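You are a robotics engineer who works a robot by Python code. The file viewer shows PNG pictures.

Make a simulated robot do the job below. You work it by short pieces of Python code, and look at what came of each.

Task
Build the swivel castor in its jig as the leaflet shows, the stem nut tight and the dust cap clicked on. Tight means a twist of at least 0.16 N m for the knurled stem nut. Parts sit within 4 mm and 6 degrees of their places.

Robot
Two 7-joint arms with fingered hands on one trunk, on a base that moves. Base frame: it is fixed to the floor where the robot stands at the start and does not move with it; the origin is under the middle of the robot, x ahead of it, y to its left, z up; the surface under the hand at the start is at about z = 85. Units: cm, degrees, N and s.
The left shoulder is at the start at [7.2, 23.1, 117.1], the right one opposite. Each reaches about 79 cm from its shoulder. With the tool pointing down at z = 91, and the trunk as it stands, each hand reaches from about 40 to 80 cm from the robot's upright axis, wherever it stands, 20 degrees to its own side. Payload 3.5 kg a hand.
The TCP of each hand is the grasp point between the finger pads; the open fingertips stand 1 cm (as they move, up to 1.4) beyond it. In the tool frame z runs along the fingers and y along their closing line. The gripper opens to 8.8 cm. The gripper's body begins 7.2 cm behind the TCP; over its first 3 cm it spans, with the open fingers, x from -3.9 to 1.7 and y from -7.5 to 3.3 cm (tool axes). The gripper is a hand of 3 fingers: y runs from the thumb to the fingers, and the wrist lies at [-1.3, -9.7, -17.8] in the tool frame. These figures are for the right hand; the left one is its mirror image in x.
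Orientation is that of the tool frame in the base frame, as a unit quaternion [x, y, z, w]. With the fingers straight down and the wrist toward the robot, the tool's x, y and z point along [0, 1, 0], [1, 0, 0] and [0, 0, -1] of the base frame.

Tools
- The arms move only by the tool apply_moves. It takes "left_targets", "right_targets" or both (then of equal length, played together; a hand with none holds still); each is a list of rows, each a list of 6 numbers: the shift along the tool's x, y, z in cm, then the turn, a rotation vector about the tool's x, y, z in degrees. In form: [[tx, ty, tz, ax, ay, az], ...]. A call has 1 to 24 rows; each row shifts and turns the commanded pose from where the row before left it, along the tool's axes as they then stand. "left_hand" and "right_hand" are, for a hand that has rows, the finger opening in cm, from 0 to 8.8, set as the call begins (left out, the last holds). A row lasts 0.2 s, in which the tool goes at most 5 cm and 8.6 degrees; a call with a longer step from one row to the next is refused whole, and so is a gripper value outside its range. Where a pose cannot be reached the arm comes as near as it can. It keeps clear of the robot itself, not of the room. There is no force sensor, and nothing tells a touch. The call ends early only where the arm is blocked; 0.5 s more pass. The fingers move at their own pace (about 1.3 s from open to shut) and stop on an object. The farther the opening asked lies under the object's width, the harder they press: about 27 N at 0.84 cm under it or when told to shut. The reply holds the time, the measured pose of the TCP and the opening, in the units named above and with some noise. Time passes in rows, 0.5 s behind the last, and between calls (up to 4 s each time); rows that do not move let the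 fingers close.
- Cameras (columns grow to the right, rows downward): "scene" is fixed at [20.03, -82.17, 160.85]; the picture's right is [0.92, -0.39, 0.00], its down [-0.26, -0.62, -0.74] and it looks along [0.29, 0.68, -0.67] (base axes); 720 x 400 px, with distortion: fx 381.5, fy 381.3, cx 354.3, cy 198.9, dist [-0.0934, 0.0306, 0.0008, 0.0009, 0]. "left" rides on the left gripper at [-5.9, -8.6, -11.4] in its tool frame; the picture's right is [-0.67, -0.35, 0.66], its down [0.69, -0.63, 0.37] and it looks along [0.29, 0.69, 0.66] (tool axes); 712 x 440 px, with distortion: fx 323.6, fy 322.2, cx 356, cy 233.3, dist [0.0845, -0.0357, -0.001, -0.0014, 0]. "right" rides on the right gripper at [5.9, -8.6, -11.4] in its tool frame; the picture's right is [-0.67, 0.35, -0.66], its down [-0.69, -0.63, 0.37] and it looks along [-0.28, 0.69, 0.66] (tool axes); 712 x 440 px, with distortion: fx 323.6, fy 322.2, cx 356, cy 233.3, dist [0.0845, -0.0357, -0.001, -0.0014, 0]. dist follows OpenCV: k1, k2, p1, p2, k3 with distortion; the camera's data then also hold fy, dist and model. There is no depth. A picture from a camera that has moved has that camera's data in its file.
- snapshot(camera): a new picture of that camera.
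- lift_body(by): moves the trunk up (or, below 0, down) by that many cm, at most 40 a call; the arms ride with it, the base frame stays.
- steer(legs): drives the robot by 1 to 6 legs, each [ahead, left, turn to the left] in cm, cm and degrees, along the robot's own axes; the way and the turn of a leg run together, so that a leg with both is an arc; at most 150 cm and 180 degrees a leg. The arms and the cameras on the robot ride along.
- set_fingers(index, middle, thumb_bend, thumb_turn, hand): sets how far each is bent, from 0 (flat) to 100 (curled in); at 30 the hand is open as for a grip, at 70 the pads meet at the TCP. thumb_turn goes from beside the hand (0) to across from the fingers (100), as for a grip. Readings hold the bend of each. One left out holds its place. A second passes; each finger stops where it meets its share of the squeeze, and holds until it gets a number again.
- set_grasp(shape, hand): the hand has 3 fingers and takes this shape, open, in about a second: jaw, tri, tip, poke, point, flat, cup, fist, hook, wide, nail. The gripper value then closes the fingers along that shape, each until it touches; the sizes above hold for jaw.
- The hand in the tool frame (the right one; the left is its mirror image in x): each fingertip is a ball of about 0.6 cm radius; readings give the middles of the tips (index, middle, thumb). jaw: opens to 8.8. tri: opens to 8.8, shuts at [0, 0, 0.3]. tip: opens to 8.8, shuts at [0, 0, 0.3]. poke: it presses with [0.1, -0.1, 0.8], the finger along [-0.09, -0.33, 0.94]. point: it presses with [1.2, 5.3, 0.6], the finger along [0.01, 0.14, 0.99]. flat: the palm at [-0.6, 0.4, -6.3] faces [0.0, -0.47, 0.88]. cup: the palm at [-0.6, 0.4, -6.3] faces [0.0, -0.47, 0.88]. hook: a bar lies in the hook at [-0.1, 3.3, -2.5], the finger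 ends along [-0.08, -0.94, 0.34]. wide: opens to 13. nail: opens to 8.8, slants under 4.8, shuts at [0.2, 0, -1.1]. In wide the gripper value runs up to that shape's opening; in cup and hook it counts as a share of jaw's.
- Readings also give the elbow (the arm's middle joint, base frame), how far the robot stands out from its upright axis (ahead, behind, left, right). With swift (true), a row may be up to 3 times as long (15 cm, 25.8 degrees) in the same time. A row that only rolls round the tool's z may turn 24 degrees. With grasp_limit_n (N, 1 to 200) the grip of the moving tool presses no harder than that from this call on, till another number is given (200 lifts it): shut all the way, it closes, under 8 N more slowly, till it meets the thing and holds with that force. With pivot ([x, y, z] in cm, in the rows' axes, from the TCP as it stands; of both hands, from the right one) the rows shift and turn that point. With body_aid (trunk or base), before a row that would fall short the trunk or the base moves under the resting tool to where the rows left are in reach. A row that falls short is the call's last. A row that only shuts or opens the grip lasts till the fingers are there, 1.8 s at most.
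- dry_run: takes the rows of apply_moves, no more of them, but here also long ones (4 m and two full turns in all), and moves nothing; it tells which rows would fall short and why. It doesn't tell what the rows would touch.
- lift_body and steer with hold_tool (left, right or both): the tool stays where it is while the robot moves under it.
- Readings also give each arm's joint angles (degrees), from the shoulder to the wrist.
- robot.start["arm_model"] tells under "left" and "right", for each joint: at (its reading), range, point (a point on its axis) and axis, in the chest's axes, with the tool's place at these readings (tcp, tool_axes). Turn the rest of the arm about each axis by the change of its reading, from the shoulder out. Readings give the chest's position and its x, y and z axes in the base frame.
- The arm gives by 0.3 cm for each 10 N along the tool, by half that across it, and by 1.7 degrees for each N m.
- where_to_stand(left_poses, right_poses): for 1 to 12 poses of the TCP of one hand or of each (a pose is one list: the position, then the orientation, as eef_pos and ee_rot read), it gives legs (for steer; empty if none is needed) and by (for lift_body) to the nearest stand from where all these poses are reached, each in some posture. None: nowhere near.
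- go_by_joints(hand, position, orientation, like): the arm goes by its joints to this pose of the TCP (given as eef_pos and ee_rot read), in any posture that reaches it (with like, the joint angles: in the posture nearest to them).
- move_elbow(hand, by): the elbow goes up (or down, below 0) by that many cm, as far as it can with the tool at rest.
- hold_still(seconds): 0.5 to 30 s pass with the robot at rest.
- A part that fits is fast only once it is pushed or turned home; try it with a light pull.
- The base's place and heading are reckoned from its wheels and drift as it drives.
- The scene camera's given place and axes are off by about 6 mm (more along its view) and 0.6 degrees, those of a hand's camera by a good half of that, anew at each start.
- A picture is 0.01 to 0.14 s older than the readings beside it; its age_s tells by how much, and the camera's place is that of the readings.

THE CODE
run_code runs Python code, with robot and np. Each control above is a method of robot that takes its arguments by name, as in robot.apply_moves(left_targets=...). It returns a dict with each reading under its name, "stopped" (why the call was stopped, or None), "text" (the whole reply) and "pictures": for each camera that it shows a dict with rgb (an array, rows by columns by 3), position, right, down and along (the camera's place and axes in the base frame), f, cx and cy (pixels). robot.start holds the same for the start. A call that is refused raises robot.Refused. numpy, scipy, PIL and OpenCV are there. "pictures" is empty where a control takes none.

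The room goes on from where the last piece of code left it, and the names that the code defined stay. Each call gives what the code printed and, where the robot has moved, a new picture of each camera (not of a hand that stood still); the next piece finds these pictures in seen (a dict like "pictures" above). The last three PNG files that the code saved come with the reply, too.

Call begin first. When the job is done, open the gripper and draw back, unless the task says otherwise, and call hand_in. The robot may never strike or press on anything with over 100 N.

Request:
begin()

```text
The code runs in /workdir/runs/start0.
time: 0.0
left_eef_pos: [46.22, 7.57, 122.66]
left_ee_rot: [0.707, 0.707, 0.0, 0.001]
left_gripper_width: 8.77
left_shape: jaw
left_bend: [30.0, 30.0, 30.0, 97.0]
left_fingertips: [[-0.47, 4.91, 0.19], [0.86, 5.0, 0.33], [-0.06, -4.94, 0.14]]
left_joint angles: [124.8, 58.5, -70.3, 105.8, 127.7, -113.9, 113.1]
left_elbow: [29.12, 35.72, 133.68]
right_eef_pos: [36.86, -28.74, 121.43]
right_ee_rot: [0.708, 0.707, 0.001, -0.001]
right_gripper_width: 8.76
right_shape: jaw
right_bend: [30.0, 30.0, 30.0, 97.0]
right_fingertips: [[0.47, 4.94, 0.27], [-0.89, 4.99, 0.25], [0.0, -5.01, 0.09]]
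right_joint angles: [37.1, 132.1, 5.3, 123.9, 141.4, -78.2, 65.0]
right_elbow: [3.72, -46.29, 134.79]
trunk travel left (down, up): [-22.5, 23.0]
robot x, y, heading: [-0.08, -0.21, 0.3]
stands out: [52.6, 23.0, 41.6, 54.2]
chest position: [1.45, -0.2, 114.67]
chest axes: [[0.9899, 0.0001, -0.142], [0.0, 1.0, 0.0007], [0.142, -0.0007, 0.9899]]
at 0 s; pictures: scene, right, left
```

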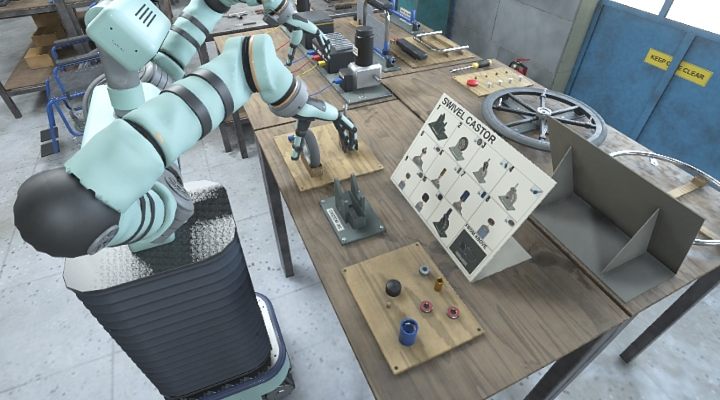

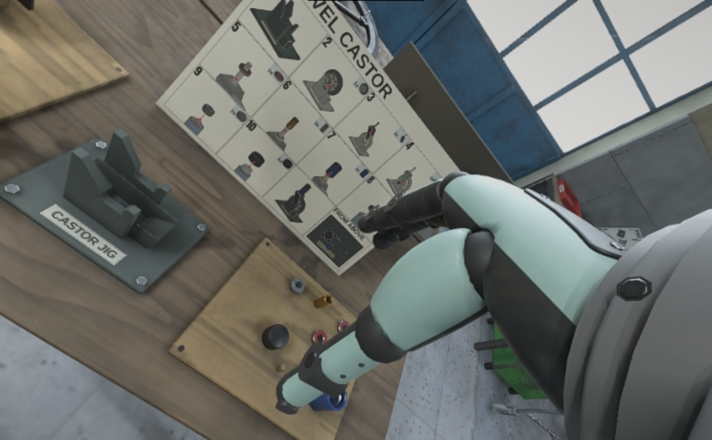

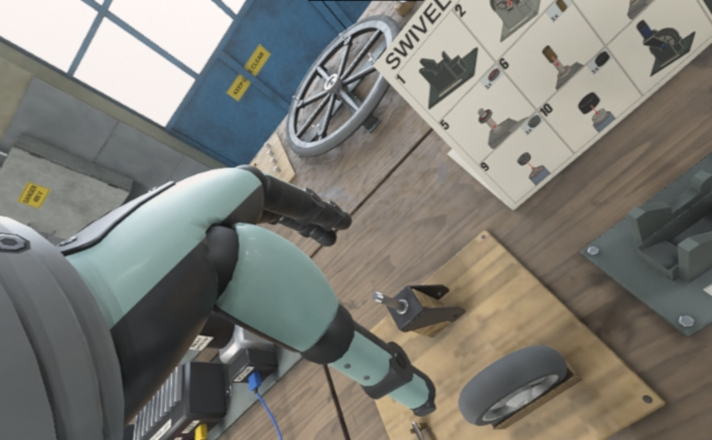

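```python
import numpy as np, cv2, json
from PIL import Image
print(robot.start.keys())
for k,v in robot.start.items():
    if k not in('pictures','text'): print(k, v)
for c,p in robot.start['pictures'].items():
    print(c,{k:(v if k!='rgb' else v.shape) for k,v in p.items()})
print([m for m in dir(robot) if not m.startswith('_')])
im=robot.start['pictures']['scene']['rgb']
Image.fromarray(im[80:400,260:600]).resize((1360,1280),Image.LANCZOS).save('a.png')
```

```text
dict_keys(['stopped', 'text', 'time', 'left_eef_pos', 'left_ee_rot', 'left_gripper_width', 'left_shape', 'left_bend', 'left_fingertips', 'left_joint angles', 'left_elbow', 'right_eef_pos', 'right_ee_rot', 'right_gripper_width', 'right_shape', 'right_bend', 'right_fingertips', 'right_joint angles', 'right_elbow', 'trunk travel left (down, up)', 'robot x, y, heading', 'stands out', 'chest position', 'chest axes', 'pictures', 'arm_model'])
stopped None
time 0.0
left_eef_pos [46.22, 7.57, 122.66]
left_ee_rot [0.707, 0.707, 0.0, 0.001]
left_gripper_width 8.77
left_shape jaw
left_bend [30.0, 30.0, 30.0, 97.0]
left_fingertips [[-0.47, 4.91, 0.19], [0.86, 5.0, 0.33], [-0.06, -4.94, 0.14]]
left_joint angles [124.8, 58.5, -70.3, 105.8, 127.7, -113.9, 113.1]
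left_elbow [29.12, 35.72, 133.68]
right_eef_pos [36.86, -28.74, 121.43]
right_ee_rot [0.708, 0.707, 0.001, -0.001]
right_gripper_width 8.76
right_shape jaw
right_bend [30.0, 30.0, 30.0, 97.0]
right_fingertips [[0.47, 4.94, 0.27], [-0.89, 4.99, 0.25], [0.0, -5.01, 0.09]]
right_joint angles [37.1, 132.1, 5.3, 123.9, 141.4, -78.2, 65.0]
right_elbow [3.72, -46.29, 134.79]
trunk travel left (down, up) [-22.5, 23.0]
robot x, y, heading [-0.08, -0.21, 0.3]
stands out [52.6, 23.0, 41.6, 54.2]
chest position [1.45, -0.2, 114.67]
chest axes [[0.9899, 0.0001, -0.142], [0.0, 1.0, 0.0007], [0.142, -0.0007, 0.9899]]
arm_model {'left': {'at': [124.76, 58.46, -70.31, 105.78, 127.74, -113.87, 113.12], 'range': [[-66.0, 170.0], [-23.0, 147.0], [-147.0, 147.0], [2.0, 144.0], [-164.0, 164.0], [-164.0, 164.0], [-172.0, 172.0]], 'point': [[3.72, 17.38, 0.08], [5.35, 23.2, 3.07], [10.92, 27.75, 8.54], [24.82, 35.88, 22.44], [28.04, 27.76, 26.4], [30.72, 8.97, 30.59], [34.63, 8.97, 26.71]], 'axis': [[0.0006, -0.9555, -0.2948], [-0.5719, -0.2422, 0.7837], [-0.6162, -0.5039, -0.6054], [0.721, -0.0514, -0.6911], [-0.1376, 0.9668, -0.2154], [-0.916, 0.3393, -0.2139], [-0.7102, 0.0008, 0.7041]], 'slides': [False, False, False, False, False, False, False], 'tcp': [42.86, 7.68, 14.38], 'tool_axes': [[-0.0005, 1.0, -0.0016], [0.9897, 0.0007, 0.1434], [0.1434, -0.0015, -0.9897]]}, 'right': {'at': [37.13, 132.14, 5.3, 123.88, 141.41, -78.25, 65.05], 'range': [[-66.0, 170.0], [-23.0, 147.0], [-147.0, 147.0], [2.0, 144.0], [-164.0, 164.0], [-164.0, 164.0], [-172.0, 172.0]], 'point': [[3.72, -17.22, 0.1], [4.92, -23.84, 0.5], [2.61, -30.76, 5.82], [-0.65, -46.24, 20.05], [6.87, -42.0, 24.24], [21.62, -29.91, 27.99], [25.53, -29.91, 24.12]], 'axis': [[-0.0008, -0.9551, 0.2962], [-0.7959, -0.1787, -0.5784], [-0.256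, -0.7664, 0.5891], [-0.6198, 0.5979, 0.5084], [0.7586, 0.6223, 0.193], [0.9075, -0.3663, 0.2057], [0.7105, -0.0005, -0.7037]], 'slides': [False, False, False, False, False, False, False], 'tcp': [33.77, -28.65, 11.79], 'tool_axes': [[0.001, 1.0, 0.0003], [0.9896, -0.001, 0.1439], [0.1439, 0.0002, -0.9896]]}}
scene {'position': array([ 20.03, -82.17, 160.85]), 'right': array([ 0.9192, -0.3938,  0.    ]), 'down': array([-0.2647, -0.6177, -0.7405]), 'along': array([ 0.2916,  0.6807, -0.6721]), 'f': 381.5, 'cx': 354.3, 'cy': 198.9, 'fy': 381.3, 'dist': array([-0.0934,  0.0306,  0.0008,  0.0009,  0.    ]), 'model': 'radial', 'age_s': 0.113, 'rgb': (400, 720, 3)}
right {'position': array([ 28.25, -22.89, 132.74]), 'right': array([ 0.348 , -0.6719,  0.6538]), 'down': array([-0.6311, -0.6836, -0.3666]), 'along': array([ 0.6932, -0.285 , -0.6619]), 'f': 323.6, 'cx': 356.0, 'cy': 233.3, 'fy': 322.2, 'dist': array([ 0.0845, -0.0357, -0.001 , -0.0014,  0.    ]), 'model': 'radial', 'age_s': 0.098, 'rgb': (440, 712, 3)}
left {'position': array([ 37.63,   1.66, 134.15]), 'right': array([-0.3478, -0.6708, -0.6551]), 'down': array([-0.6302,  0.6845, -0.3663]), 'along': array([ 0.6942,  0.2854, -0.6608]), 'f': 323.6, 'cx': 356.0, 'cy': 233.3, 'fy': 322.2, 'dist': array([ 0.0845, -0.0357, -0.001 , -0.0014,  0.    ]), 'model': 'radial', 'age_s': 0.109, 'rgb': (440, 712, 3)}
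['Refused', 'start']
at 0 s; pictures: a.png
```

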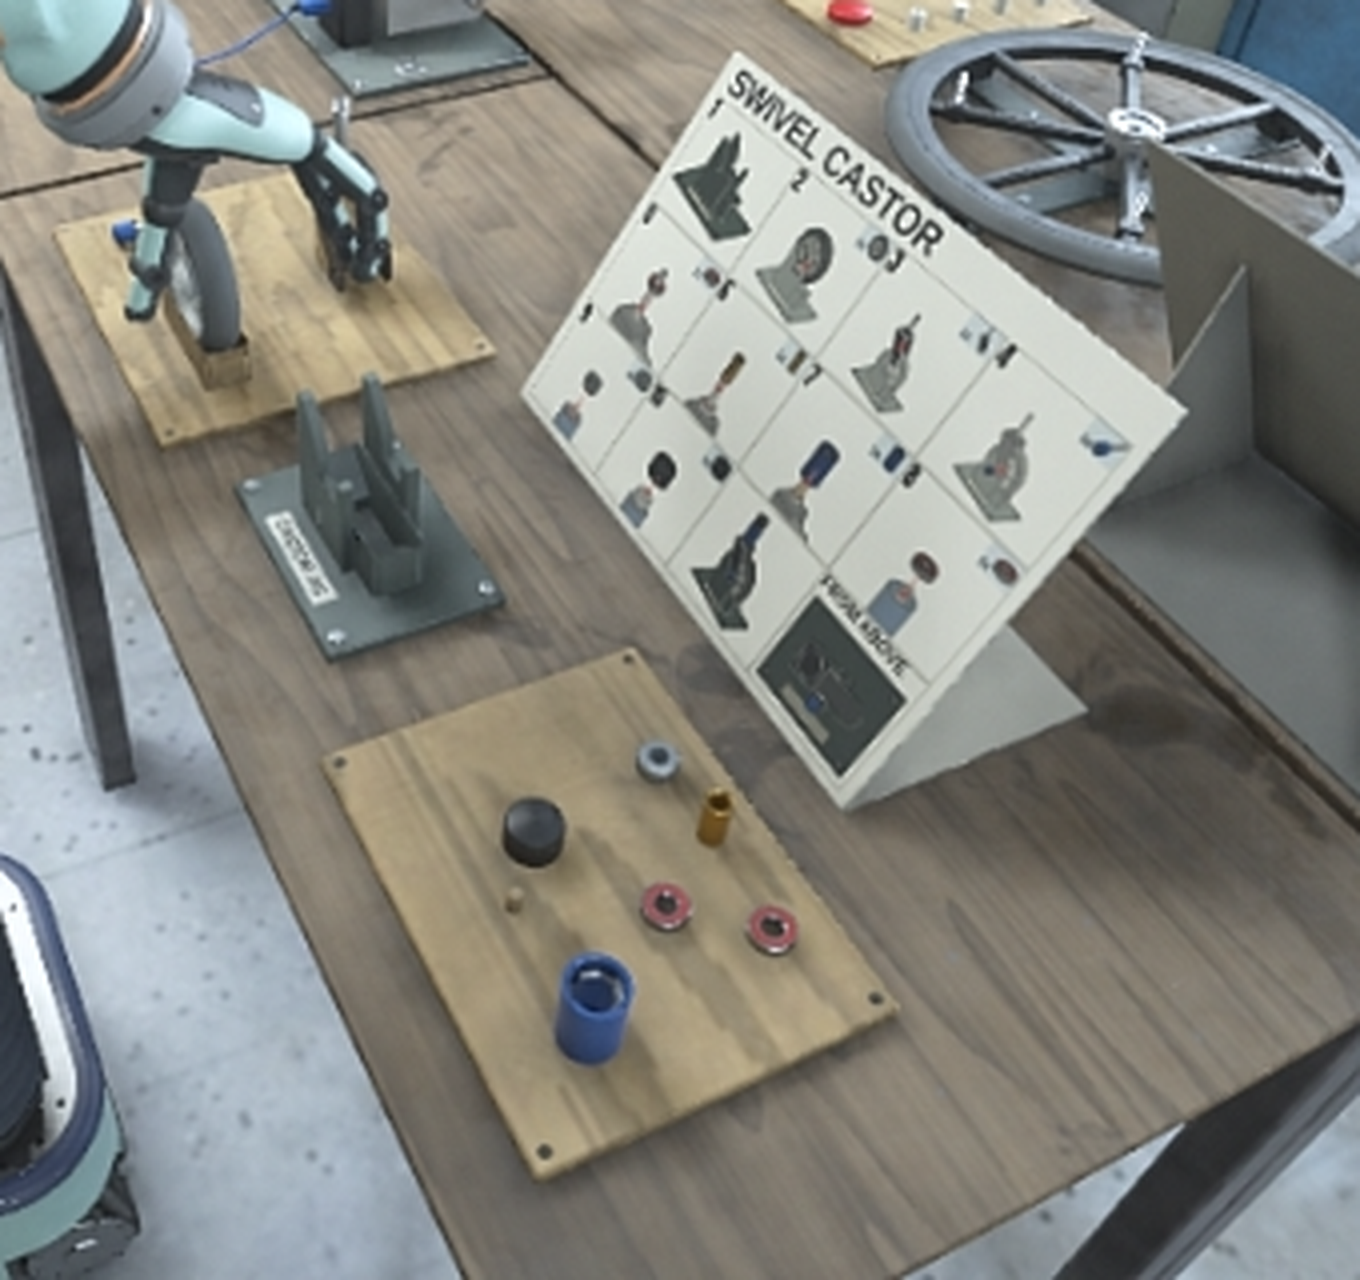

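```python
src = r'''
import numpy as np, cv2
from PIL import Image, ImageDraw
from scipy.spatial.transform import Rotation as Rot
np.set_printoptions(precision=3, suppress=True, linewidth=150)
def Kd(p): return np.array([[p['f'],0,p['cx']],[0,p.get('fy',p['f']),p['cy']],[0,0,1.]]), np.array(p['dist'],float)
def Rc(p): return np.array([p['right'],p['down'],p['along']],float)
def ray(p,uv):
    K,d=Kd(p)
    n=cv2.undistortPointsIter(np.array(uv,float).reshape(-1,1,2),K,d,None,None,(3,50,1e-9)).reshape(-1,2)
    v=np.c_[n,np.ones(len(n))]@Rc(p)
    v/=np.linalg.norm(v,axis=1)[:,None]
    return v[0] if np.ndim(uv)==1 else v
def onz(p,uv,z):
    v=ray(p,uv); o=np.array(p['position'],float)
    if v.ndim==1: return o+v*(z-o[2])/v[2]
    return o+v*((z-o[2])/v[:,2])[:,None]
def proj(p,X):
    K,d=Kd(p); X=np.array(X,float)
    Y=(X.reshape(-1,3)-np.array(p['position']))@Rc(p).T
    uv=cv2.projectPoints(Y,np.zeros(3),np.zeros(3),K,d)[0].reshape(-1,2)
    return uv[0] if X.ndim==1 else uv
def tri(*obs):
    A=np.zeros((3,3));b=np.zeros(3)
    for p,uv in obs:
        v=ray(p,uv);M=np.eye(3)-np.outer(v,v);A+=M;b+=M@np.array(p['position'])
    X=np.linalg.solve(A,b)
    return X,[round(float(np.linalg.norm(proj(p,X)-np.array(uv))),1) for p,uv in obs]
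def crop(p,x0,y0,x1,y1,s,name,grid=0,pts=None):
    im=p['rgb'] if isinstance(p,dict) else p
    x0=int(max(0,x0));y0=int(max(0,y0));x1=int(min(im.shape[1],x1));y1=int(min(im.shape[0],y1))
    I=Image.fromarray(im[y0:y1,x0:x1]).resize((int((x1-x0)*s),int((y1-y0)*s)),Image.BICUBIC)
    D=ImageDraw.Draw(I)
    if grid:
        for x in range((x0//grid+1)*grid,x1,grid):
            X=(x-x0+.5)*s; D.line([(X,0),(X,8)],fill=(255,255,0)); D.text((X+2,8),str(x),fill=(255,255,0))
            for y in range((y0//grid+1)*grid,y1,grid):
                Y=(y-y0+.5)*s; D.ellipse([X-1,Y-1,X+1,Y+1],fill=(255,255,0))
        for y in range((y0//grid+1)*grid,y1,grid):
            Y=(y-y0+.5)*s; D.line([(0,Y),(8,Y)],fill=(255,255,0)); D.text((10,Y-5),str(y),fill=(255,255,0))
    if pts is not None:
        for u,v in np.array(pts).reshape(-1,2):
            X=(u-x0+.5)*s;Y=(v-y0+.5)*s; D.ellipse([X-1.5,Y-1.5,X+1.5,Y+1.5],fill=(0,255,0))
    if name: I.save(name)
    return I
'''
open('h.py','w').write(src); exec(src)
S=robot.start['pictures']
sc,r,l=S['scene'],S['right'],S['left']
print('leaflet BL',tri((sc,(390.5,179)),(r,(157,103)),(l,(514,208))))
print('leaflet BR',tri((sc,(471,281.5)),(r,(339,275))))
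print('leaflet TL',tri((sc,(444,93)),(l,(374,65))))
print('jig screw',tri((sc,(344,239)),(r,(142,281))))
print('jig screw',tri((sc,(381.5,226.5)),(r,(202,228))))
print('jig screw',tri((sc,(322.5,201)),(r,(12,188)),(l,(687,321))))
print('jig screw',tri((sc,(346,201)),(r,(101,145))))
print('nut',tri((sc,(424.5,270)),(r,(298,286))))
print('cap',tri((sc,(393.5,287)),(r,(275,337))))
print('stem top',tri((sc,(345,105)),(l,(378,296))))
for n,uv in dict(TR=(556,182),blue=(408,340),b1=(426.5,306),b2=(453,312),brass=(438,289),wheel=(312,165),pin=(291,138)).items(): print(n,onz(sc,uv,86))
```

```text
leaflet BL (array([66.264, -2.985, 86.308]), [0.8, 3.5, 2.8])
leaflet BR (array([ 66.163, -44.263,  85.835]), [1.6, 2.0])
leaflet TL (array([ 81.035,  -2.712, 112.207]), [0.8, 1.6])
jig screw (array([ 43.353, -21.018,  87.618]), [0.0, 0.0])
jig screw (array([ 53.858, -20.997,  87.673]), [0.9, 1.7])
jig screw (array([43.632, -5.023, 87.013]), [1.6, 5.5, 6.0])
jig screw (array([51.206, -6.73 , 87.96 ]), [6.9, 16.8])
nut (array([ 57.002, -37.805,  87.571]), [1.0, 1.4])
cap (array([ 48.038, -39.092,  87.531]), [0.9, 1.6])
stem top (array([ 59.045,  16.21 , 103.854]), [0.1, 0.2])
TR [114.004 -24.043  86.   ]
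blue [ 45.514 -51.199  86.   ]
b1 [ 53.304 -45.652  86.   ]
b2 [ 57.926 -49.375  86.   ]
brass [ 58.126 -42.796  86.   ]
wheel [46.337 14.095 86.   ]
pin [44.484 32.26  86.   ]
at 0 s; pictures: none, as the robot has not moved
```

```python
src2 = r'''
ST={}
def upd(r):
    ST['r']=r
    if r.get('stopped'): print('STOPPED:',r['stopped'])
    return r
def meas(h,r=None):
    r=r or ST['r']
    return np.array(r[h+'_eef_pos'],float), Rot.from_quat(r[h+'_ee_rot'])
RD=Rot.from_matrix(np.array([[0,1,0],[1,0,0],[0,0,-1.]]).T)
def Rz(a): return Rot.from_euler('z',a,degrees=True)
def Ry(a): return Rot.from_euler('y',a,degrees=True)
def Rx(a): return Rot.from_euler('x',a,degrees=True)
def down(yaw=0): return Rz(yaw)*RD
CMD={}
def sync(h): CMD[h]=meas(h)
def mkrows(p0,R0,p1,R1,step=3.0,astep=7.0,n=None):
    rv=(R0.inv()*R1).as_rotvec()
    if n is None: n=int(max(1,np.ceil(np.linalg.norm(p1-p0)/step-1e-6),np.ceil(np.degrees(np.linalg.norm(rv))/astep-1e-6)))
    rows=[];R=R0
    for i in range(n):
        rows.append([float(x) for x in np.r_[R.inv().apply((p1-p0)/n),np.degrees(rv/n)]])
        R=R*Rot.from_rotvec(rv/n)
    return rows
def show(h):
    p,R=meas(h);r=ST['r']
    e=(R*CMD[h][1].inv()).as_rotvec(degrees=True)
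    print(h,'t',r['time'],'pos',p,'err',np.round(p-CMD[h][0],2),'rerr',np.round(e,1),'w',r[h+'_gripper_width'],'J',r[h+'_joint angles'])
def go(h,p=None,R=None,d=None,w=None,step=3.0,astep=7.0,n=None,pad=0,quiet=False,**kw):
    p0,R0=CMD[h]
    p1=p0.copy() if p is None else np.array(p,float)
    if d is not None: p1=p1+np.array(d,float)
    R1=R0 if R is None else R
    rows=mkrows(p0,R0,p1,R1,step,astep,n)+[[0.]*6]*pad
    for i in range(0,len(rows),24):
        a={h+'_targets':rows[i:i+24]}
        if w is not None and i==0: a[h+'_hand']=float(w)
        a.update(kw)
        r=upd(robot.apply_moves(**a))
        if r.get('stopped'):
            print(r['text'][:600]); CMD[h]=(p1,R1); show(h); sync(h); return False
    CMD[h]=(p1,R1)
    if not quiet: show(h)
    return True
def dry(h,*poses):
    p0,R0=CMD[h];rows=[]
    for p1,R1 in poses:
        p1=np.array(p1,float)
        rows+=mkrows(p0,R0,p1,R1,n=1);p0,R0=p1,R1
    r=robot.dry_run(**{h+'_targets':rows}); print(r['text'])
    return r
def snap(c):
    r=robot.snapshot(camera=c); return r['pictures'][c]
'''
open('h2.py','w').write(src2); exec(src2)
upd(robot.start); sync('left'); sync('right')
dry('right',([56,-33,110],down(0)))
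go('right',[56,-33,110],down(0))
print(ST['r']['text'])
print(ST['r']['pictures'].keys())
```

```text
every row is in reach
right fingertips at the last pose, as now bent (base frame): [[60.8, -32.5, 110.0], [60.9, -33.9, 109.9], [50.9, -33.0, 110.1]]
right t 2.1 pos [ 55.9  -32.98 109.98] err [-0.1   0.02 -0.02] rerr [0.2 0.3 0. ] w 8.76 J [-34.8, 140.5, 41.1, 91.8, 123.4, -50.4, 46.1]
time: 2.1
left_eef_pos: [46.28, 7.52, 122.76]
left_ee_rot: [0.707, 0.707, -0.001, 0.0]
left_gripper_width: 8.77
left_shape: jaw
left_bend: [30.0, 30.0, 30.0, 97.0]
left_fingertips: [[-0.47, 4.91, 0.19], [0.86, 5.0, 0.33], [-0.06, -4.94, 0.14]]
left_joint angles: [125.1, 58.5, -70.3, 105.9, 128.1, -114.0, 113.3]
left_elbow: [29.12, 35.72, 133.68]
right_eef_pos: [55.9, -32.98, 109.98]
right_ee_rot: [0.707, 0.707, -0.001, -0.003]
right_gripper_width: 8.76
right_shape: jaw
right_bend: [30.0, 30.0, 30.0, 97.0]
right_fingertips: [[0.47, 4.94, 0.27], [-0.89, 4.99, 0.25], [0.0, -5.01, 0.09]]
right_joint angles: [-34.8, 140.5, 41.1, 91.8, 123.4, -50.4, 46.1]
right_elbow: [18.67, -43.09, 132.58]
right joints allow a turn about the tool's z of: [50.0, -50.0]
trunk travel left (down, up): [-22.5, 23.0]
robot x, y, heading: [-0.08, -0.21, 0.3]
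stands out: [62.4, 23.0, 41.6, 50.7]
chest position: [1.55, -0.12, 114.75]
chest axes: [[0.9895, 0.0, -0.1443], [0.0001, 1.0, 0.0008], [0.1443, -0.0008, 0.9895]]
dict_keys([])
at 2 s; pictures: scene, right
```

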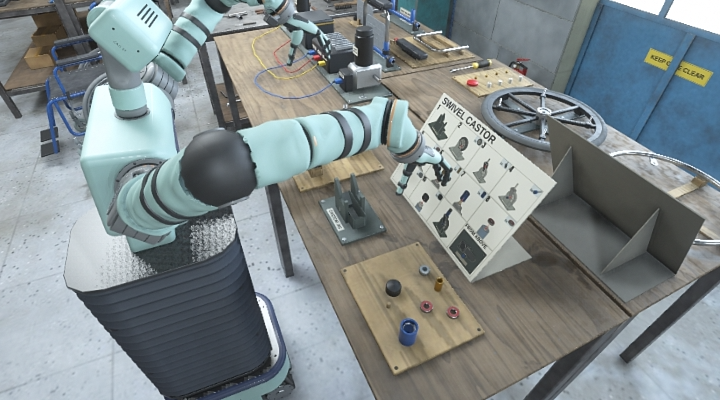

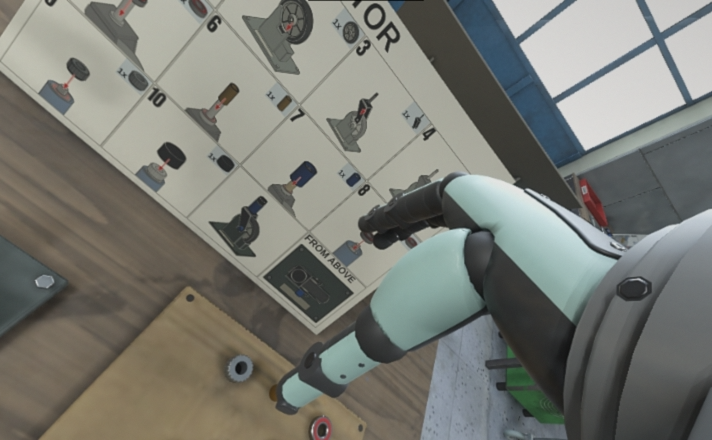

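```python
def rect(p,O,U,V,u0,u1,v0,v1,ppc,name=None):
    us=np.arange(u0,u1,1/ppc);vs=np.arange(v0,v1,1/ppc)
    uu,vv=np.meshgrid(us,vs)
    X=np.array(O)+uu[...,None]*np.array(U)+vv[...,None]*np.array(V)
    Y=(X-np.array(p['position']))@Rc(p).T
    x=Y[...,0]/Y[...,2];y=Y[...,1]/Y[...,2];r2=x*x+y*y
    k1,k2,p1,p2,k3=p['dist'];q=1+k1*r2+k2*r2*r2
    xd=x*q+2*p1*x*y+p2*(r2+2*x*x);yd=y*q+p1*(r2+2*y*y)+2*p2*x*y
    mx=(p['f']*xd+p['cx']).astype(np.float32);my=(p['fy']*yd+p['cy']).astype(np.float32)
    mx[(r2>2.2)|(Y[...,2]<=0)]=-10
    im=cv2.remap(p['rgb'],mx,my,cv2.INTER_CUBIC)
    if name: Image.fromarray(im).save(name)
    return im
LO=np.array([81,-2.8,112.2]);LU=np.array([0,-1,0.]);LV=np.array([66.2,-2.8,86.1])-LO;LV/=np.linalg.norm(LV)
views=[seen['right']]
go('right',[64,-26,116],down(0)); views.append(snap('right'))
rect(views[0],LO,LU,LV,-1,43,-1,31,35,'a.png');rect(views[1],LO,LU,LV,-1,43,-1,31,35,'b.png')
```

```text
right t 4.2 pos [ 60.54 -28.66 113.93] err [-3.46 -2.66 -2.07] rerr [-0.1 -0.2  0.1] w 8.76 J [-66.1, 146.0, 90.2, 75.3, 113.6, -76.3, 55.0]
at 4 s; pictures: scene, right, a.png, b.png
```

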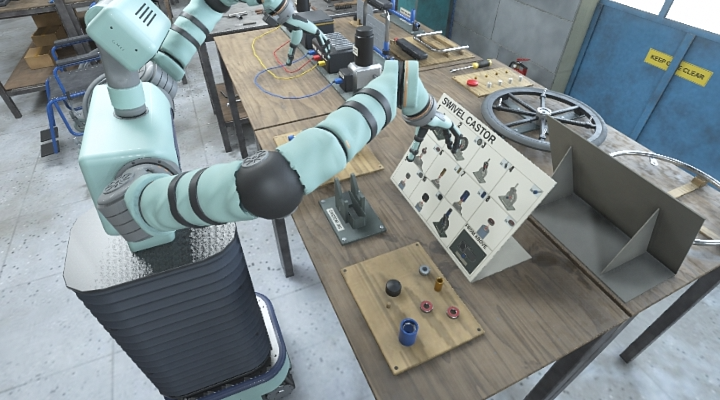

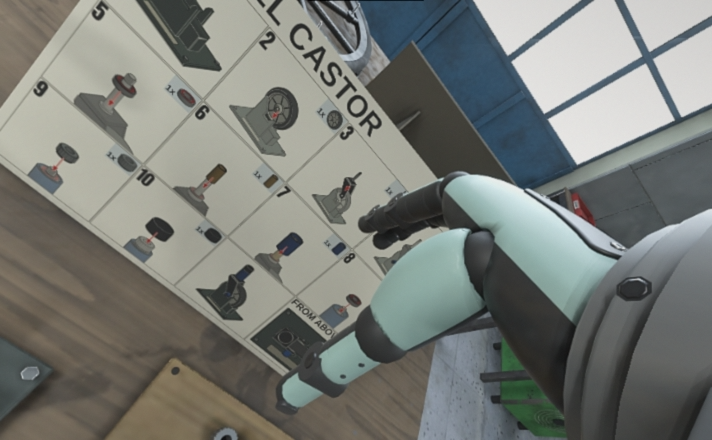

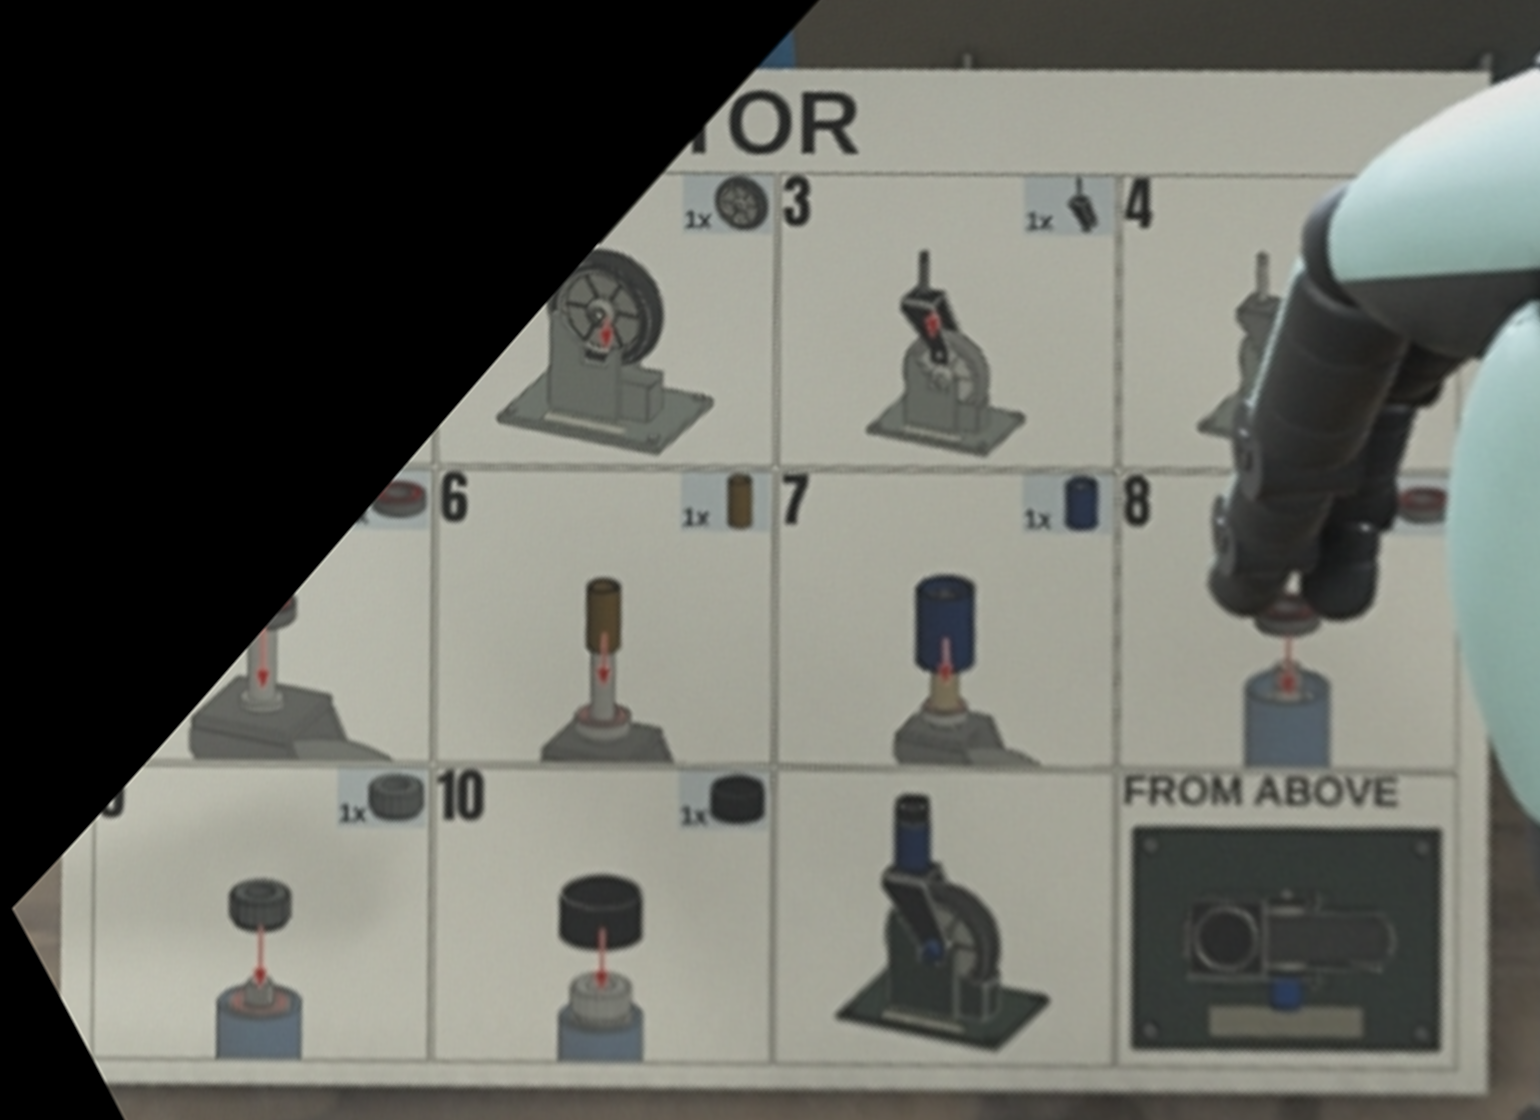

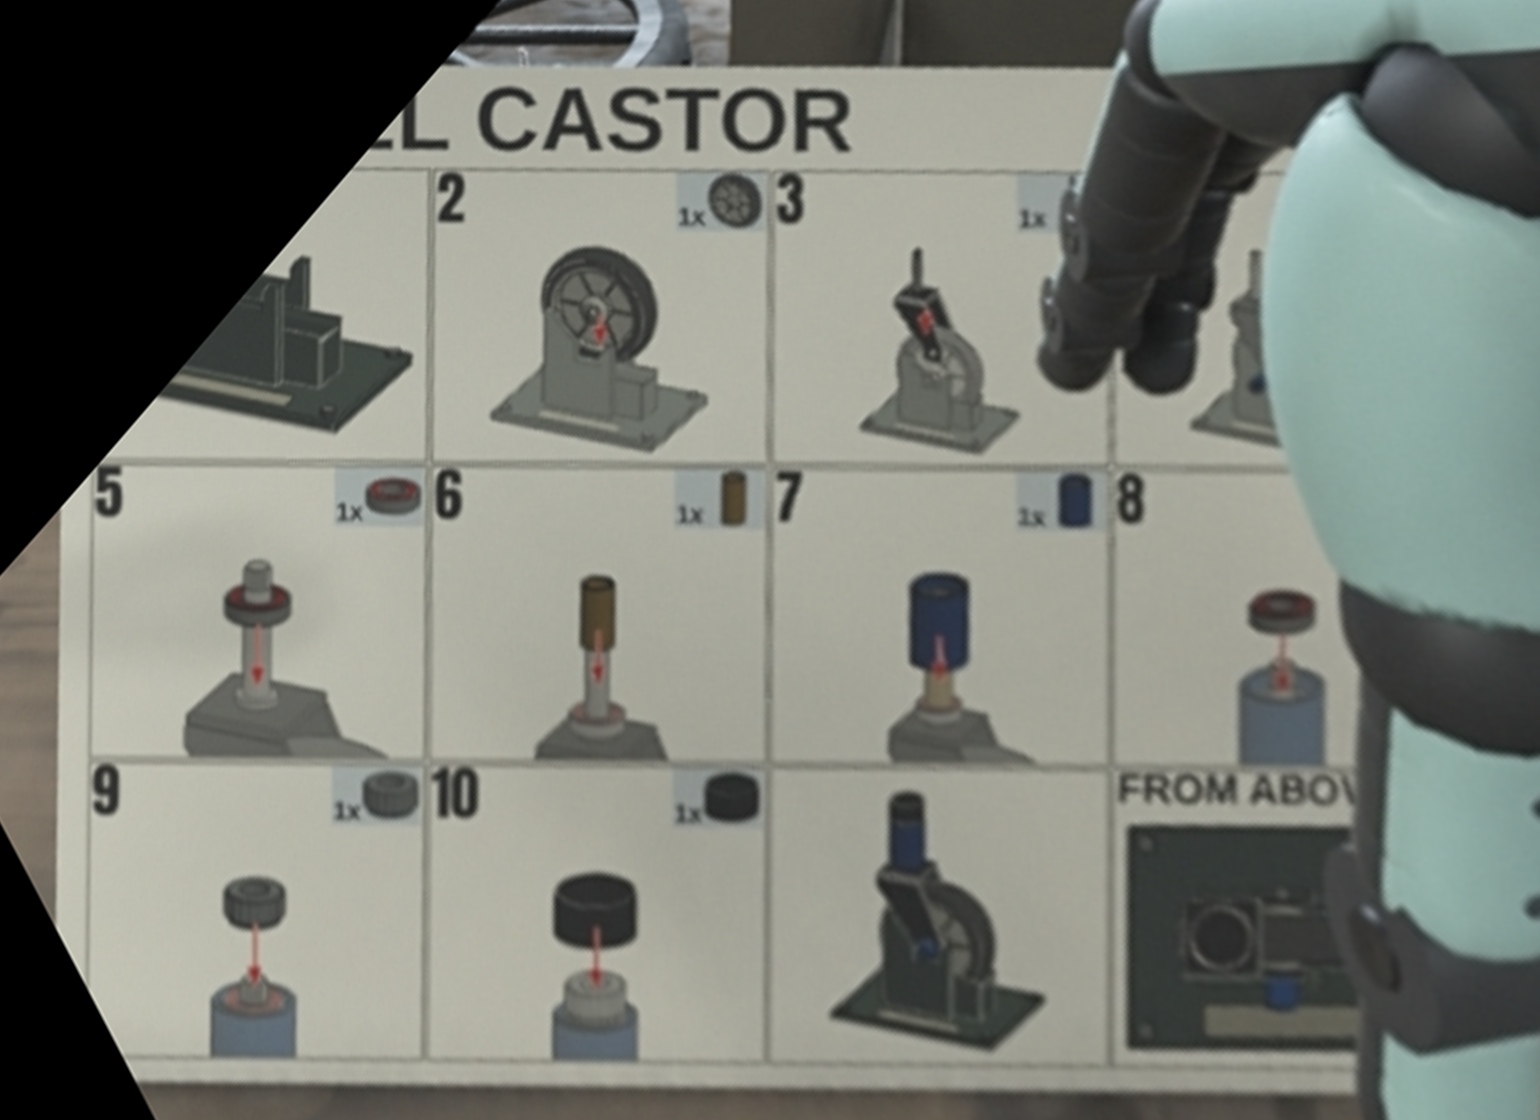

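```python
print(ST['r']['text']); print(ST['r'].keys())
sync('right')
go('right',[60,-42,112],down(0)); views.append(snap('right'))
print(ST['r']['text'][:300])
rect(views[-1],LO,LU,LV,19,43,2,21,60,'a.png')
```

```text
time: 4.2
left_eef_pos: [46.23, 7.56, 122.7]
left_ee_rot: [0.707, 0.707, -0.001, 0.0]
left_gripper_width: 8.77
left_shape: jaw
left_bend: [30.0, 30.0, 30.0, 97.0]
left_fingertips: [[-0.47, 4.91, 0.19], [0.86, 5.0, 0.33], [-0.06, -4.94, 0.14]]
left_joint angles: [124.7, 58.5, -70.4, 106.0, 127.8, -113.8, 113.3]
left_elbow: [29.25, 35.61, 133.5]
right_eef_pos: [60.54, -28.66, 113.93]
right_ee_rot: [0.707, 0.708, 0.001, 0.002]
right_gripper_width: 8.76
right_shape: jaw
right_bend: [30.0, 30.0, 30.0, 97.0]
right_fingertips: [[0.47, 4.94, 0.27], [-0.89, 4.99, 0.25], [0.0, -5.01, 0.09]]
right_joint angles: [-66.1, 146.0, 90.2, 75.3, 113.6, -76.3, 55.0]
right_elbow: [24.68, -41.9, 127.72]
right hand out of reach, approached as far as the arm can: row 4 (row 4: joint 1, 2 at its end (1 is at the shoulder); short by 2.3 cm and 0.0 degrees)
right joints allow a turn about the tool's z of: [0.0, -20.0]
trunk travel left (down, up): [-22.5, 23.0]
robot x, y, heading: [-0.08, -0.21, 0.3]
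stands out: [67.0, 23.0, 41.6, 49.2]
chest position: [1.66, -0.06, 114.96]
chest axes: [[0.9899, 0.0001, -0.1414], [0.0, 1.0, 0.0005], [0.1414, -0.0005, 0.9899]]
dict_keys(['stopped', 'text', 'time', 'left_eef_pos', 'left_ee_rot', 'left_gripper_width', 'left_shape', 'left_bend', 'left_fingertips', 'left_joint angles', 'left_elbow', 'right_eef_pos', 'right_ee_rot', 'right_gripper_width', 'right_shape', 'right_bend', 'right_fingertips', 'right_joint angles', 'right_elbow', 'right hand out of reach, approached as far as the arm can', "right joints allow a turn about the tool's z of", 'trunk travel left (down, up)', 'robot x, y, heading', 'stands out', 'chest position', 'chest axes', 'pictures'])
right t 6.3 pos [ 60.11 -42.03 111.87] err [ 0.11 -0.03 -0.13] rerr [ 0.1 -0.2  0.1] w 8.76 J [-56.3, 138.6, 63.2, 66.4, 131.5, -61.3, 25.8]
time: 6.3
left_eef_pos: [46.27, 7.51, 122.68]
left_ee_rot: [0.707, 0.707, 0.0, -0.001]
left_gripper_width: 8.77
left_shape: jaw
left_bend: [30.0, 30.0, 30.0, 97.0]
left_fingertips: [[-0.47, 4.91, 0.19], [0.86, 5.0, 0.33], [-0.06, -4.94, 0.14]]
left_joint angles: [124.9, 58.5, -70.4, 105.9, 127.9, -1
at 6 s; pictures: scene, right, a.png
```

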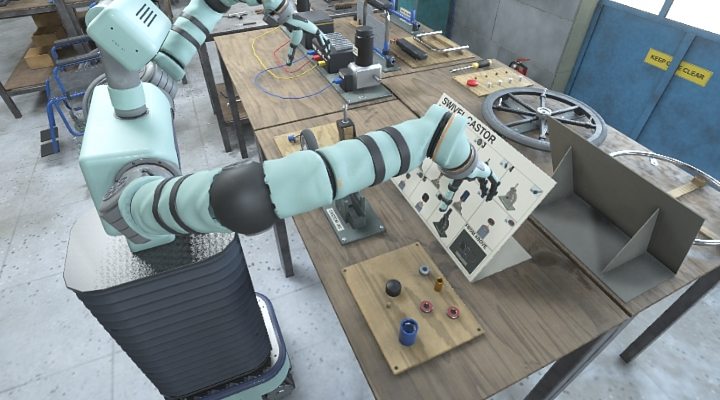

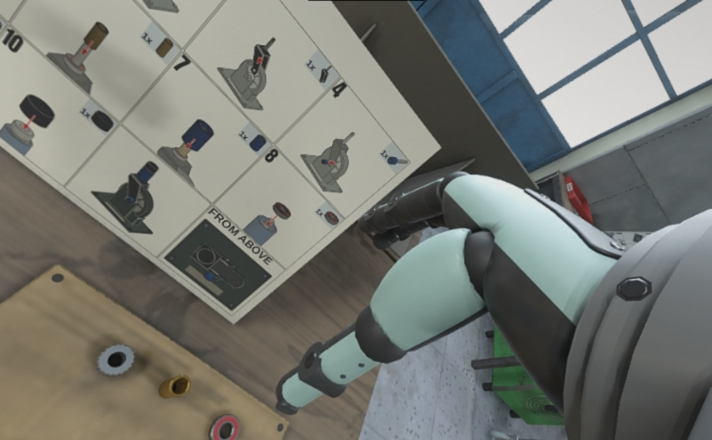

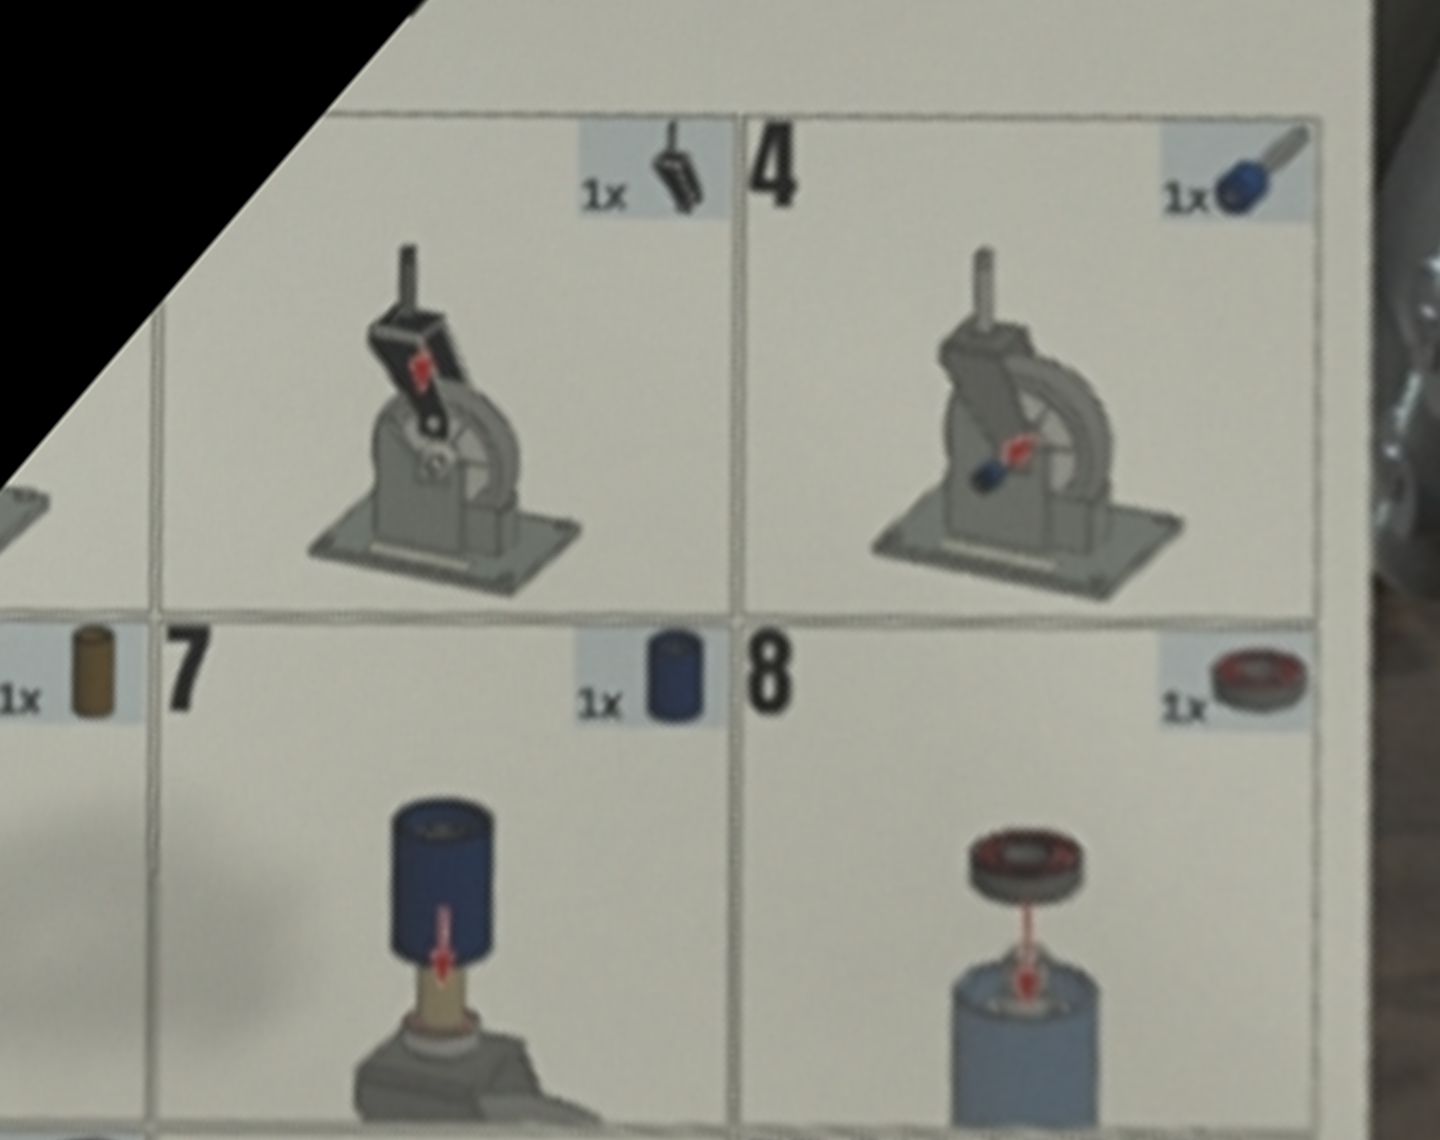

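```python
src3=r'''
def upd(r):
    ST['r']=r
    ST['bad']=False
    if r.get('stopped'): print('STOPPED:',r['stopped']); ST['bad']=True
    for k in r:
        if any(s in k for s in ('out of reach','blocked','short')): print('!!',k,r[k]); ST['bad']=True
    return r
KNOWN=('time','left_','right_','trunk travel','robot x','stands out','chest ','right joints allow','left joints allow')
def extra(r=None):
    r=r or ST['r']
    for ln in r['text'].split('\n'):
        if not ln.startswith(KNOWN): print('>>',ln)
def go(h,p=None,R=None,d=None,w=None,step=3.0,astep=7.0,n=None,pad=0,quiet=False,**kw):
    p0,R0=CMD[h]
    p1=p0.copy() if p is None else np.array(p,float)
    if d is not None: p1=p1+np.array(d,float)
    R1=R0 if R is None else R
    rows=mkrows(p0,R0,p1,R1,step,astep,n)+[[0.]*6]*pad
    for i in range(0,len(rows),24):
        a={h+'_targets':rows[i:i+24]}
        if w is not None and i==0: a[h+'_hand']=float(w)
        a.update(kw)
        r=upd(robot.apply_moves(**a)); extra()
        if ST['bad']:
            CMD[h]=(p1,R1); show(h); sync(h); raise RuntimeError('move fell short')
    CMD[h]=(p1,R1)
    if not quiet: show(h)
    return True
AM=robot.start['arm_model']
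def chest(r=None):
    r=r or ST['r']
    return np.array(r['chest position'],float),np.array(r['chest axes'],float).T
def fk(h,q,ch=None,pts=False):
    m=AM[h];c,C=ch or chest()
    R=np.eye(3);t=np.zeros(3);P=[]
    for i in range(7):
        a=np.array(m['axis'][i]);a=a/np.linalg.norm(a);p=np.array(m['point'][i])
        P.append(c+C@(R@p+t))
        Ri=Rot.from_rotvec(a*np.radians(q[i]-m['at'][i])).as_matrix()
        t=t+R@(p-Ri@p);R=R@Ri
    pos=c+C@(R@np.array(m['tcp'])+t);Rt=Rot.from_matrix(C@R@np.array(m['tool_axes']).T)
    return (pos,Rt,np.array(P)) if pts else (pos,Rt)
from scipy.optimize import least_squares
def ik(h,p,R,q0,ch=None,wq=0.002):
    rg=np.array(AM[h]['range']);q0=np.clip(np.array(q0,float),rg[:,0]+3.1,rg[:,1]-3.1)
    def f(q):
        a,b=fk(h,q,ch);return np.r_[a-p,(b*R.inv()).as_rotvec(degrees=True)*0.3,(q-q0)*wq]
    s=least_squares(f,q0,bounds=(rg[:,0]+3,rg[:,1]-3),max_nfev=60)
    return s.x,np.linalg.norm(s.fun[:6])
'''
open('h3.py','w').write(src3); exec(src3)
for h in('left','right'):
    a,b=fk(h,ST['r'][h+'_joint angles']);print(a,b.as_quat(),meas(h)[0])
go('right',[50,-36,110],down(0))
r=upd(robot.lift_body(by=12,hold_tool='both'));print(r['text'])
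sync('left');sync('right')
```

```text
[ 46.033   7.531 122.88 ] [ 0.707  0.707  0.    -0.   ] [ 46.27   7.51 122.68]
[ 59.943 -42.061 112.072] [0.707 0.707 0.002 0.002] [ 60.11 -42.03 111.87]
right t 7.7 pos [ 50.1  -36.08 109.91] err [ 0.1  -0.08 -0.09] rerr [0.2 0.2 0.2] w 8.76 J [-40.4, 122.7, 56.6, 104.2, 112.7, -64.1, 54.4]
time: 10.2
left_eef_pos: [46.23, 7.41, 122.73]
left_ee_rot: [0.707, 0.707, -0.001, 0.0]
left_gripper_width: 8.77
left_shape: jaw
left_bend: [30.0, 30.0, 30.0, 97.0]
left_fingertips: [[-0.47, 4.91, 0.19], [0.86, 5.0, 0.33], [-0.06, -4.94, 0.14]]
left_joint angles: [103.5, 54.6, -74.3, 113.3, 106.0, -101.8, 114.4]
left_elbow: [29.04, 36.78, 139.71]
right_eef_pos: [50.13, -35.97, 110.0]
right_ee_rot: [0.706, 0.708, 0.0, -0.002]
right_gripper_width: 8.76
right_shape: jaw
right_bend: [30.0, 30.0, 30.0, 97.0]
right_fingertips: [[0.47, 4.94, 0.27], [-0.89, 4.99, 0.25], [0.0, -5.01, 0.09]]
right_joint angles: [-63.9, 135.4, 50.3, 100.1, 93.0, -36.9, 58.6]
right_elbow: [15.98, -46.37, 140.48]
trunk travel left (down, up): [-34.5, 11.0]
robot x, y, heading: [-0.08, -0.21, 0.3]
stands out: [56.5, 23.0, 42.5, 54.2]
chest position: [-1.73, -0.17, 127.18]
chest axes: [[0.9994, 0.0001, -0.0354], [0.0, 1.0, 0.0009], [0.0354, -0.0009, 0.9994]]
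at 10 s; pictures: scene, right
```

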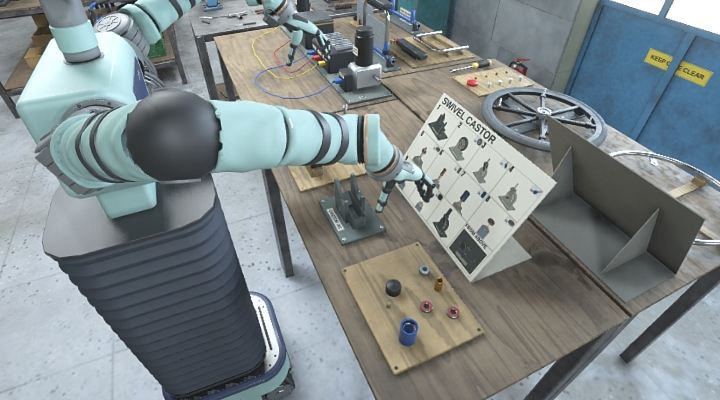

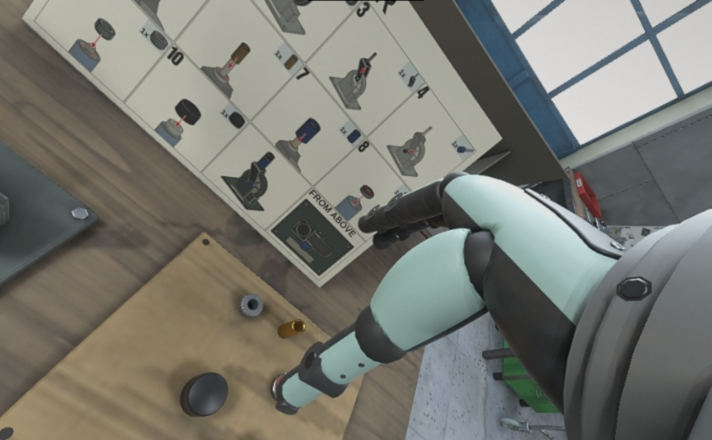

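```python
def margin(h,q):
    rg=np.array(AM[h]['range']);return np.minimum(q-rg[:,0],rg[:,1]-q).min()
def iks(h,p,R,N=25,ch=None,seed=0):
    rng=np.random.default_rng(seed);rg=np.array(AM[h]['range']);out=[]
    for i in range(N):
        q,e=ik(h,np.array(p,float),R,rng.uniform(rg[:,0],rg[:,1]),ch,wq=0.0005)
        if e<0.1: out.append((margin(h,q),q,fk(h,q,ch,True)[2][3]))
    out.sort(key=lambda t:-t[0]);return out
import time;t=time.time()
for h,p in(('right',[48,-10,108]),('right',[52,-42,88]),('left',[48,-10,100])):
    print(h,p)
    for m,q,e in iks(h,p,down(0),30)[:12]: print(round(m),np.round(q),np.round(e))
print(time.time()-t)
```

```text
right [48, -10, 108]
29 [ 82.  52. -77. 115.  80. -94. 114.] [ 30. -39. 129.]
26 [ 118.   46. -121.  114. -135.   58.  -89.] [ 29. -32. 144.]
26 [  45.   22.  -28.  113.   72. -138.   99.] [ 26. -31. 109.]
22 [ 121.   44. -125.  114.   75.  -54.  124.] [ 29. -31. 145.]
20 [  37.   -2.  -10.  113.   50. -144.   75.] [ 22. -20. 104.]
20 [  41.   11.  -19.  113.   64. -144.   90.] [ 24. -26. 106.]
18 [ 124.   42. -129.  114. -132.   50.  -81.] [ 29. -29. 146.]
13 [  36.  -10.   -5.  113.   39. -141.   63.] [ 20. -16. 104.]
10 [  85.   52.  -81.  115. -154.   91. -119.] [ 30. -38. 131.]
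3 [  76.   50.  -70.  115. -161.   99. -128.] [ 30. -39. 127.]
3 [  36.  -20.    2.  113.   25. -134.   49.] [ 19. -12. 105.]
3 [  76.   50.  -70.  115. -161.   99. -128.] [ 30. -39. 127.]
right [52, -42, 88]
64 [ 41.  68. -64.  80.  64. -35.  47.] [ 18. -49. 119.]
42 [ 21.  19.  21.  79.  46. -81.   5.] [ 15. -34. 102.]
41 [ 22.  18.  23.  79.  45. -82.   4.] [ 16. -34. 102.]
38 [  69.   70. -109.   80.   48.  -16.   77.] [ 23. -47. 126.]
37 [  69.   70. -110.   80.   47.  -16.   78.] [ 23. -47. 126.]
36 [ 24.  13.  30.  79.  41. -84.  -1.] [ 17. -31. 101.]
31 [  58.   71.  -91.   80. -133.   23. -131.] [ 21. -49. 124.]
24 [ 34.   1.  51.  80.  29. -88. -17.] [ 20. -25. 103.]
23 [  69.   70. -110.   80. -141.   16. -111.] [ 23. -47. 126.]
22 [ 77.  -1. 124.  80. 127.  72.  69.] [ 32. -19. 118.]
19 [  79.   66. -128.   80.   20.  -11.  112.] [ 25. -45. 129.]
19 [  39.   68.  -61.   80. -134.   36. -153.] [ 17. -49. 119.]
left [48, -10, 100]
30 [  67.    7.  -63.   81.   60. -110.  113.] [ 31.  19. 115.]
27 [  63.    4.  -58.   81.   56. -112.  110.] [ 30.  18. 114.]
25 [ 102.   11. -105.   81. -139.   74.  -95.] [ 33.  16. 132.]
22 [ 118.    3. -125.   81. -115.   52.  -79.] [ 30.  10. 138.]
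20 [  54.   -3.  -46.   80.   44. -116.  100.] [ 27.  16. 110.]
19 [  53.   -4.  -45.   80.   43. -116.   98.] [ 26.  16. 109.]
18 [  52.   -5.  -43.   80.   41. -116.   97.] [ 26.  16. 109.]
16 [  51.   -7.  -41.   80.   38. -116.   94.] [ 25.  15. 108.]
13 [ 125.   -3. -134.   80.   98.  -40.  126.] [ 28.   7. 139.]
12 [  93.   12.  -93.   81. -152.   85. -105.] [ 34.  18. 128.]
6 [ 131.   -9. -141.   80.  105.  -31.  123.] [ 25.   4. 140.]
4 [  42.  -19.  -27.   80.   18. -112.   77.] [ 20.  11. 106.]
12.98555874824524
at 10 s; pictures: none, as the robot has not moved
```

```python
go('right',[46,-40,116],down(0))
q,e=ik('right',np.array([44,-38,116.]),down(0),[75,65,-75,115,85,-80,100]);print(q,e)
r=upd(robot.go_by_joints(hand='right',position=[44,-38,116],orientation=[float(x) for x in down(0).as_quat()],like=[float(x) for x in q]));extra()
CMD['right']=(np.array([44,-38,116.]),down(0));show('right')
go('left',[40,24,112],down(0))
V={}
V['L1']=snap('left')
```

```text
right t 11.3 pos [ 45.9  -39.93 116.09] err [-0.1   0.07  0.09] rerr [0.2 0.2 0.2] w 8.76 J [-47.3, 121.9, 44.1, 105.9, 105.3, -48.4, 47.7]
[ 74.689 103.448 -71.028 119.551  96.801 -62.066  59.358] 0.0017639061638645773
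right t 14.4 pos [ 43.97 -38.01 115.92] err [-0.03 -0.01 -0.08] rerr [ 0.2 -0.1 -0.2] w 8.76 J [67.9, 104.0, -63.2, 120.0, 97.6, -63.1, 59.5]
left t 16.9 pos [ 39.89  24.27 112.16] err [-0.11  0.27  0.16] rerr [-0.1  0.1  0.1] w 8.77 J [78.2, 88.3, -72.8, 138.6, 83.6, -81.2, 100.7]
at 17 s; pictures: scene, right, left
```

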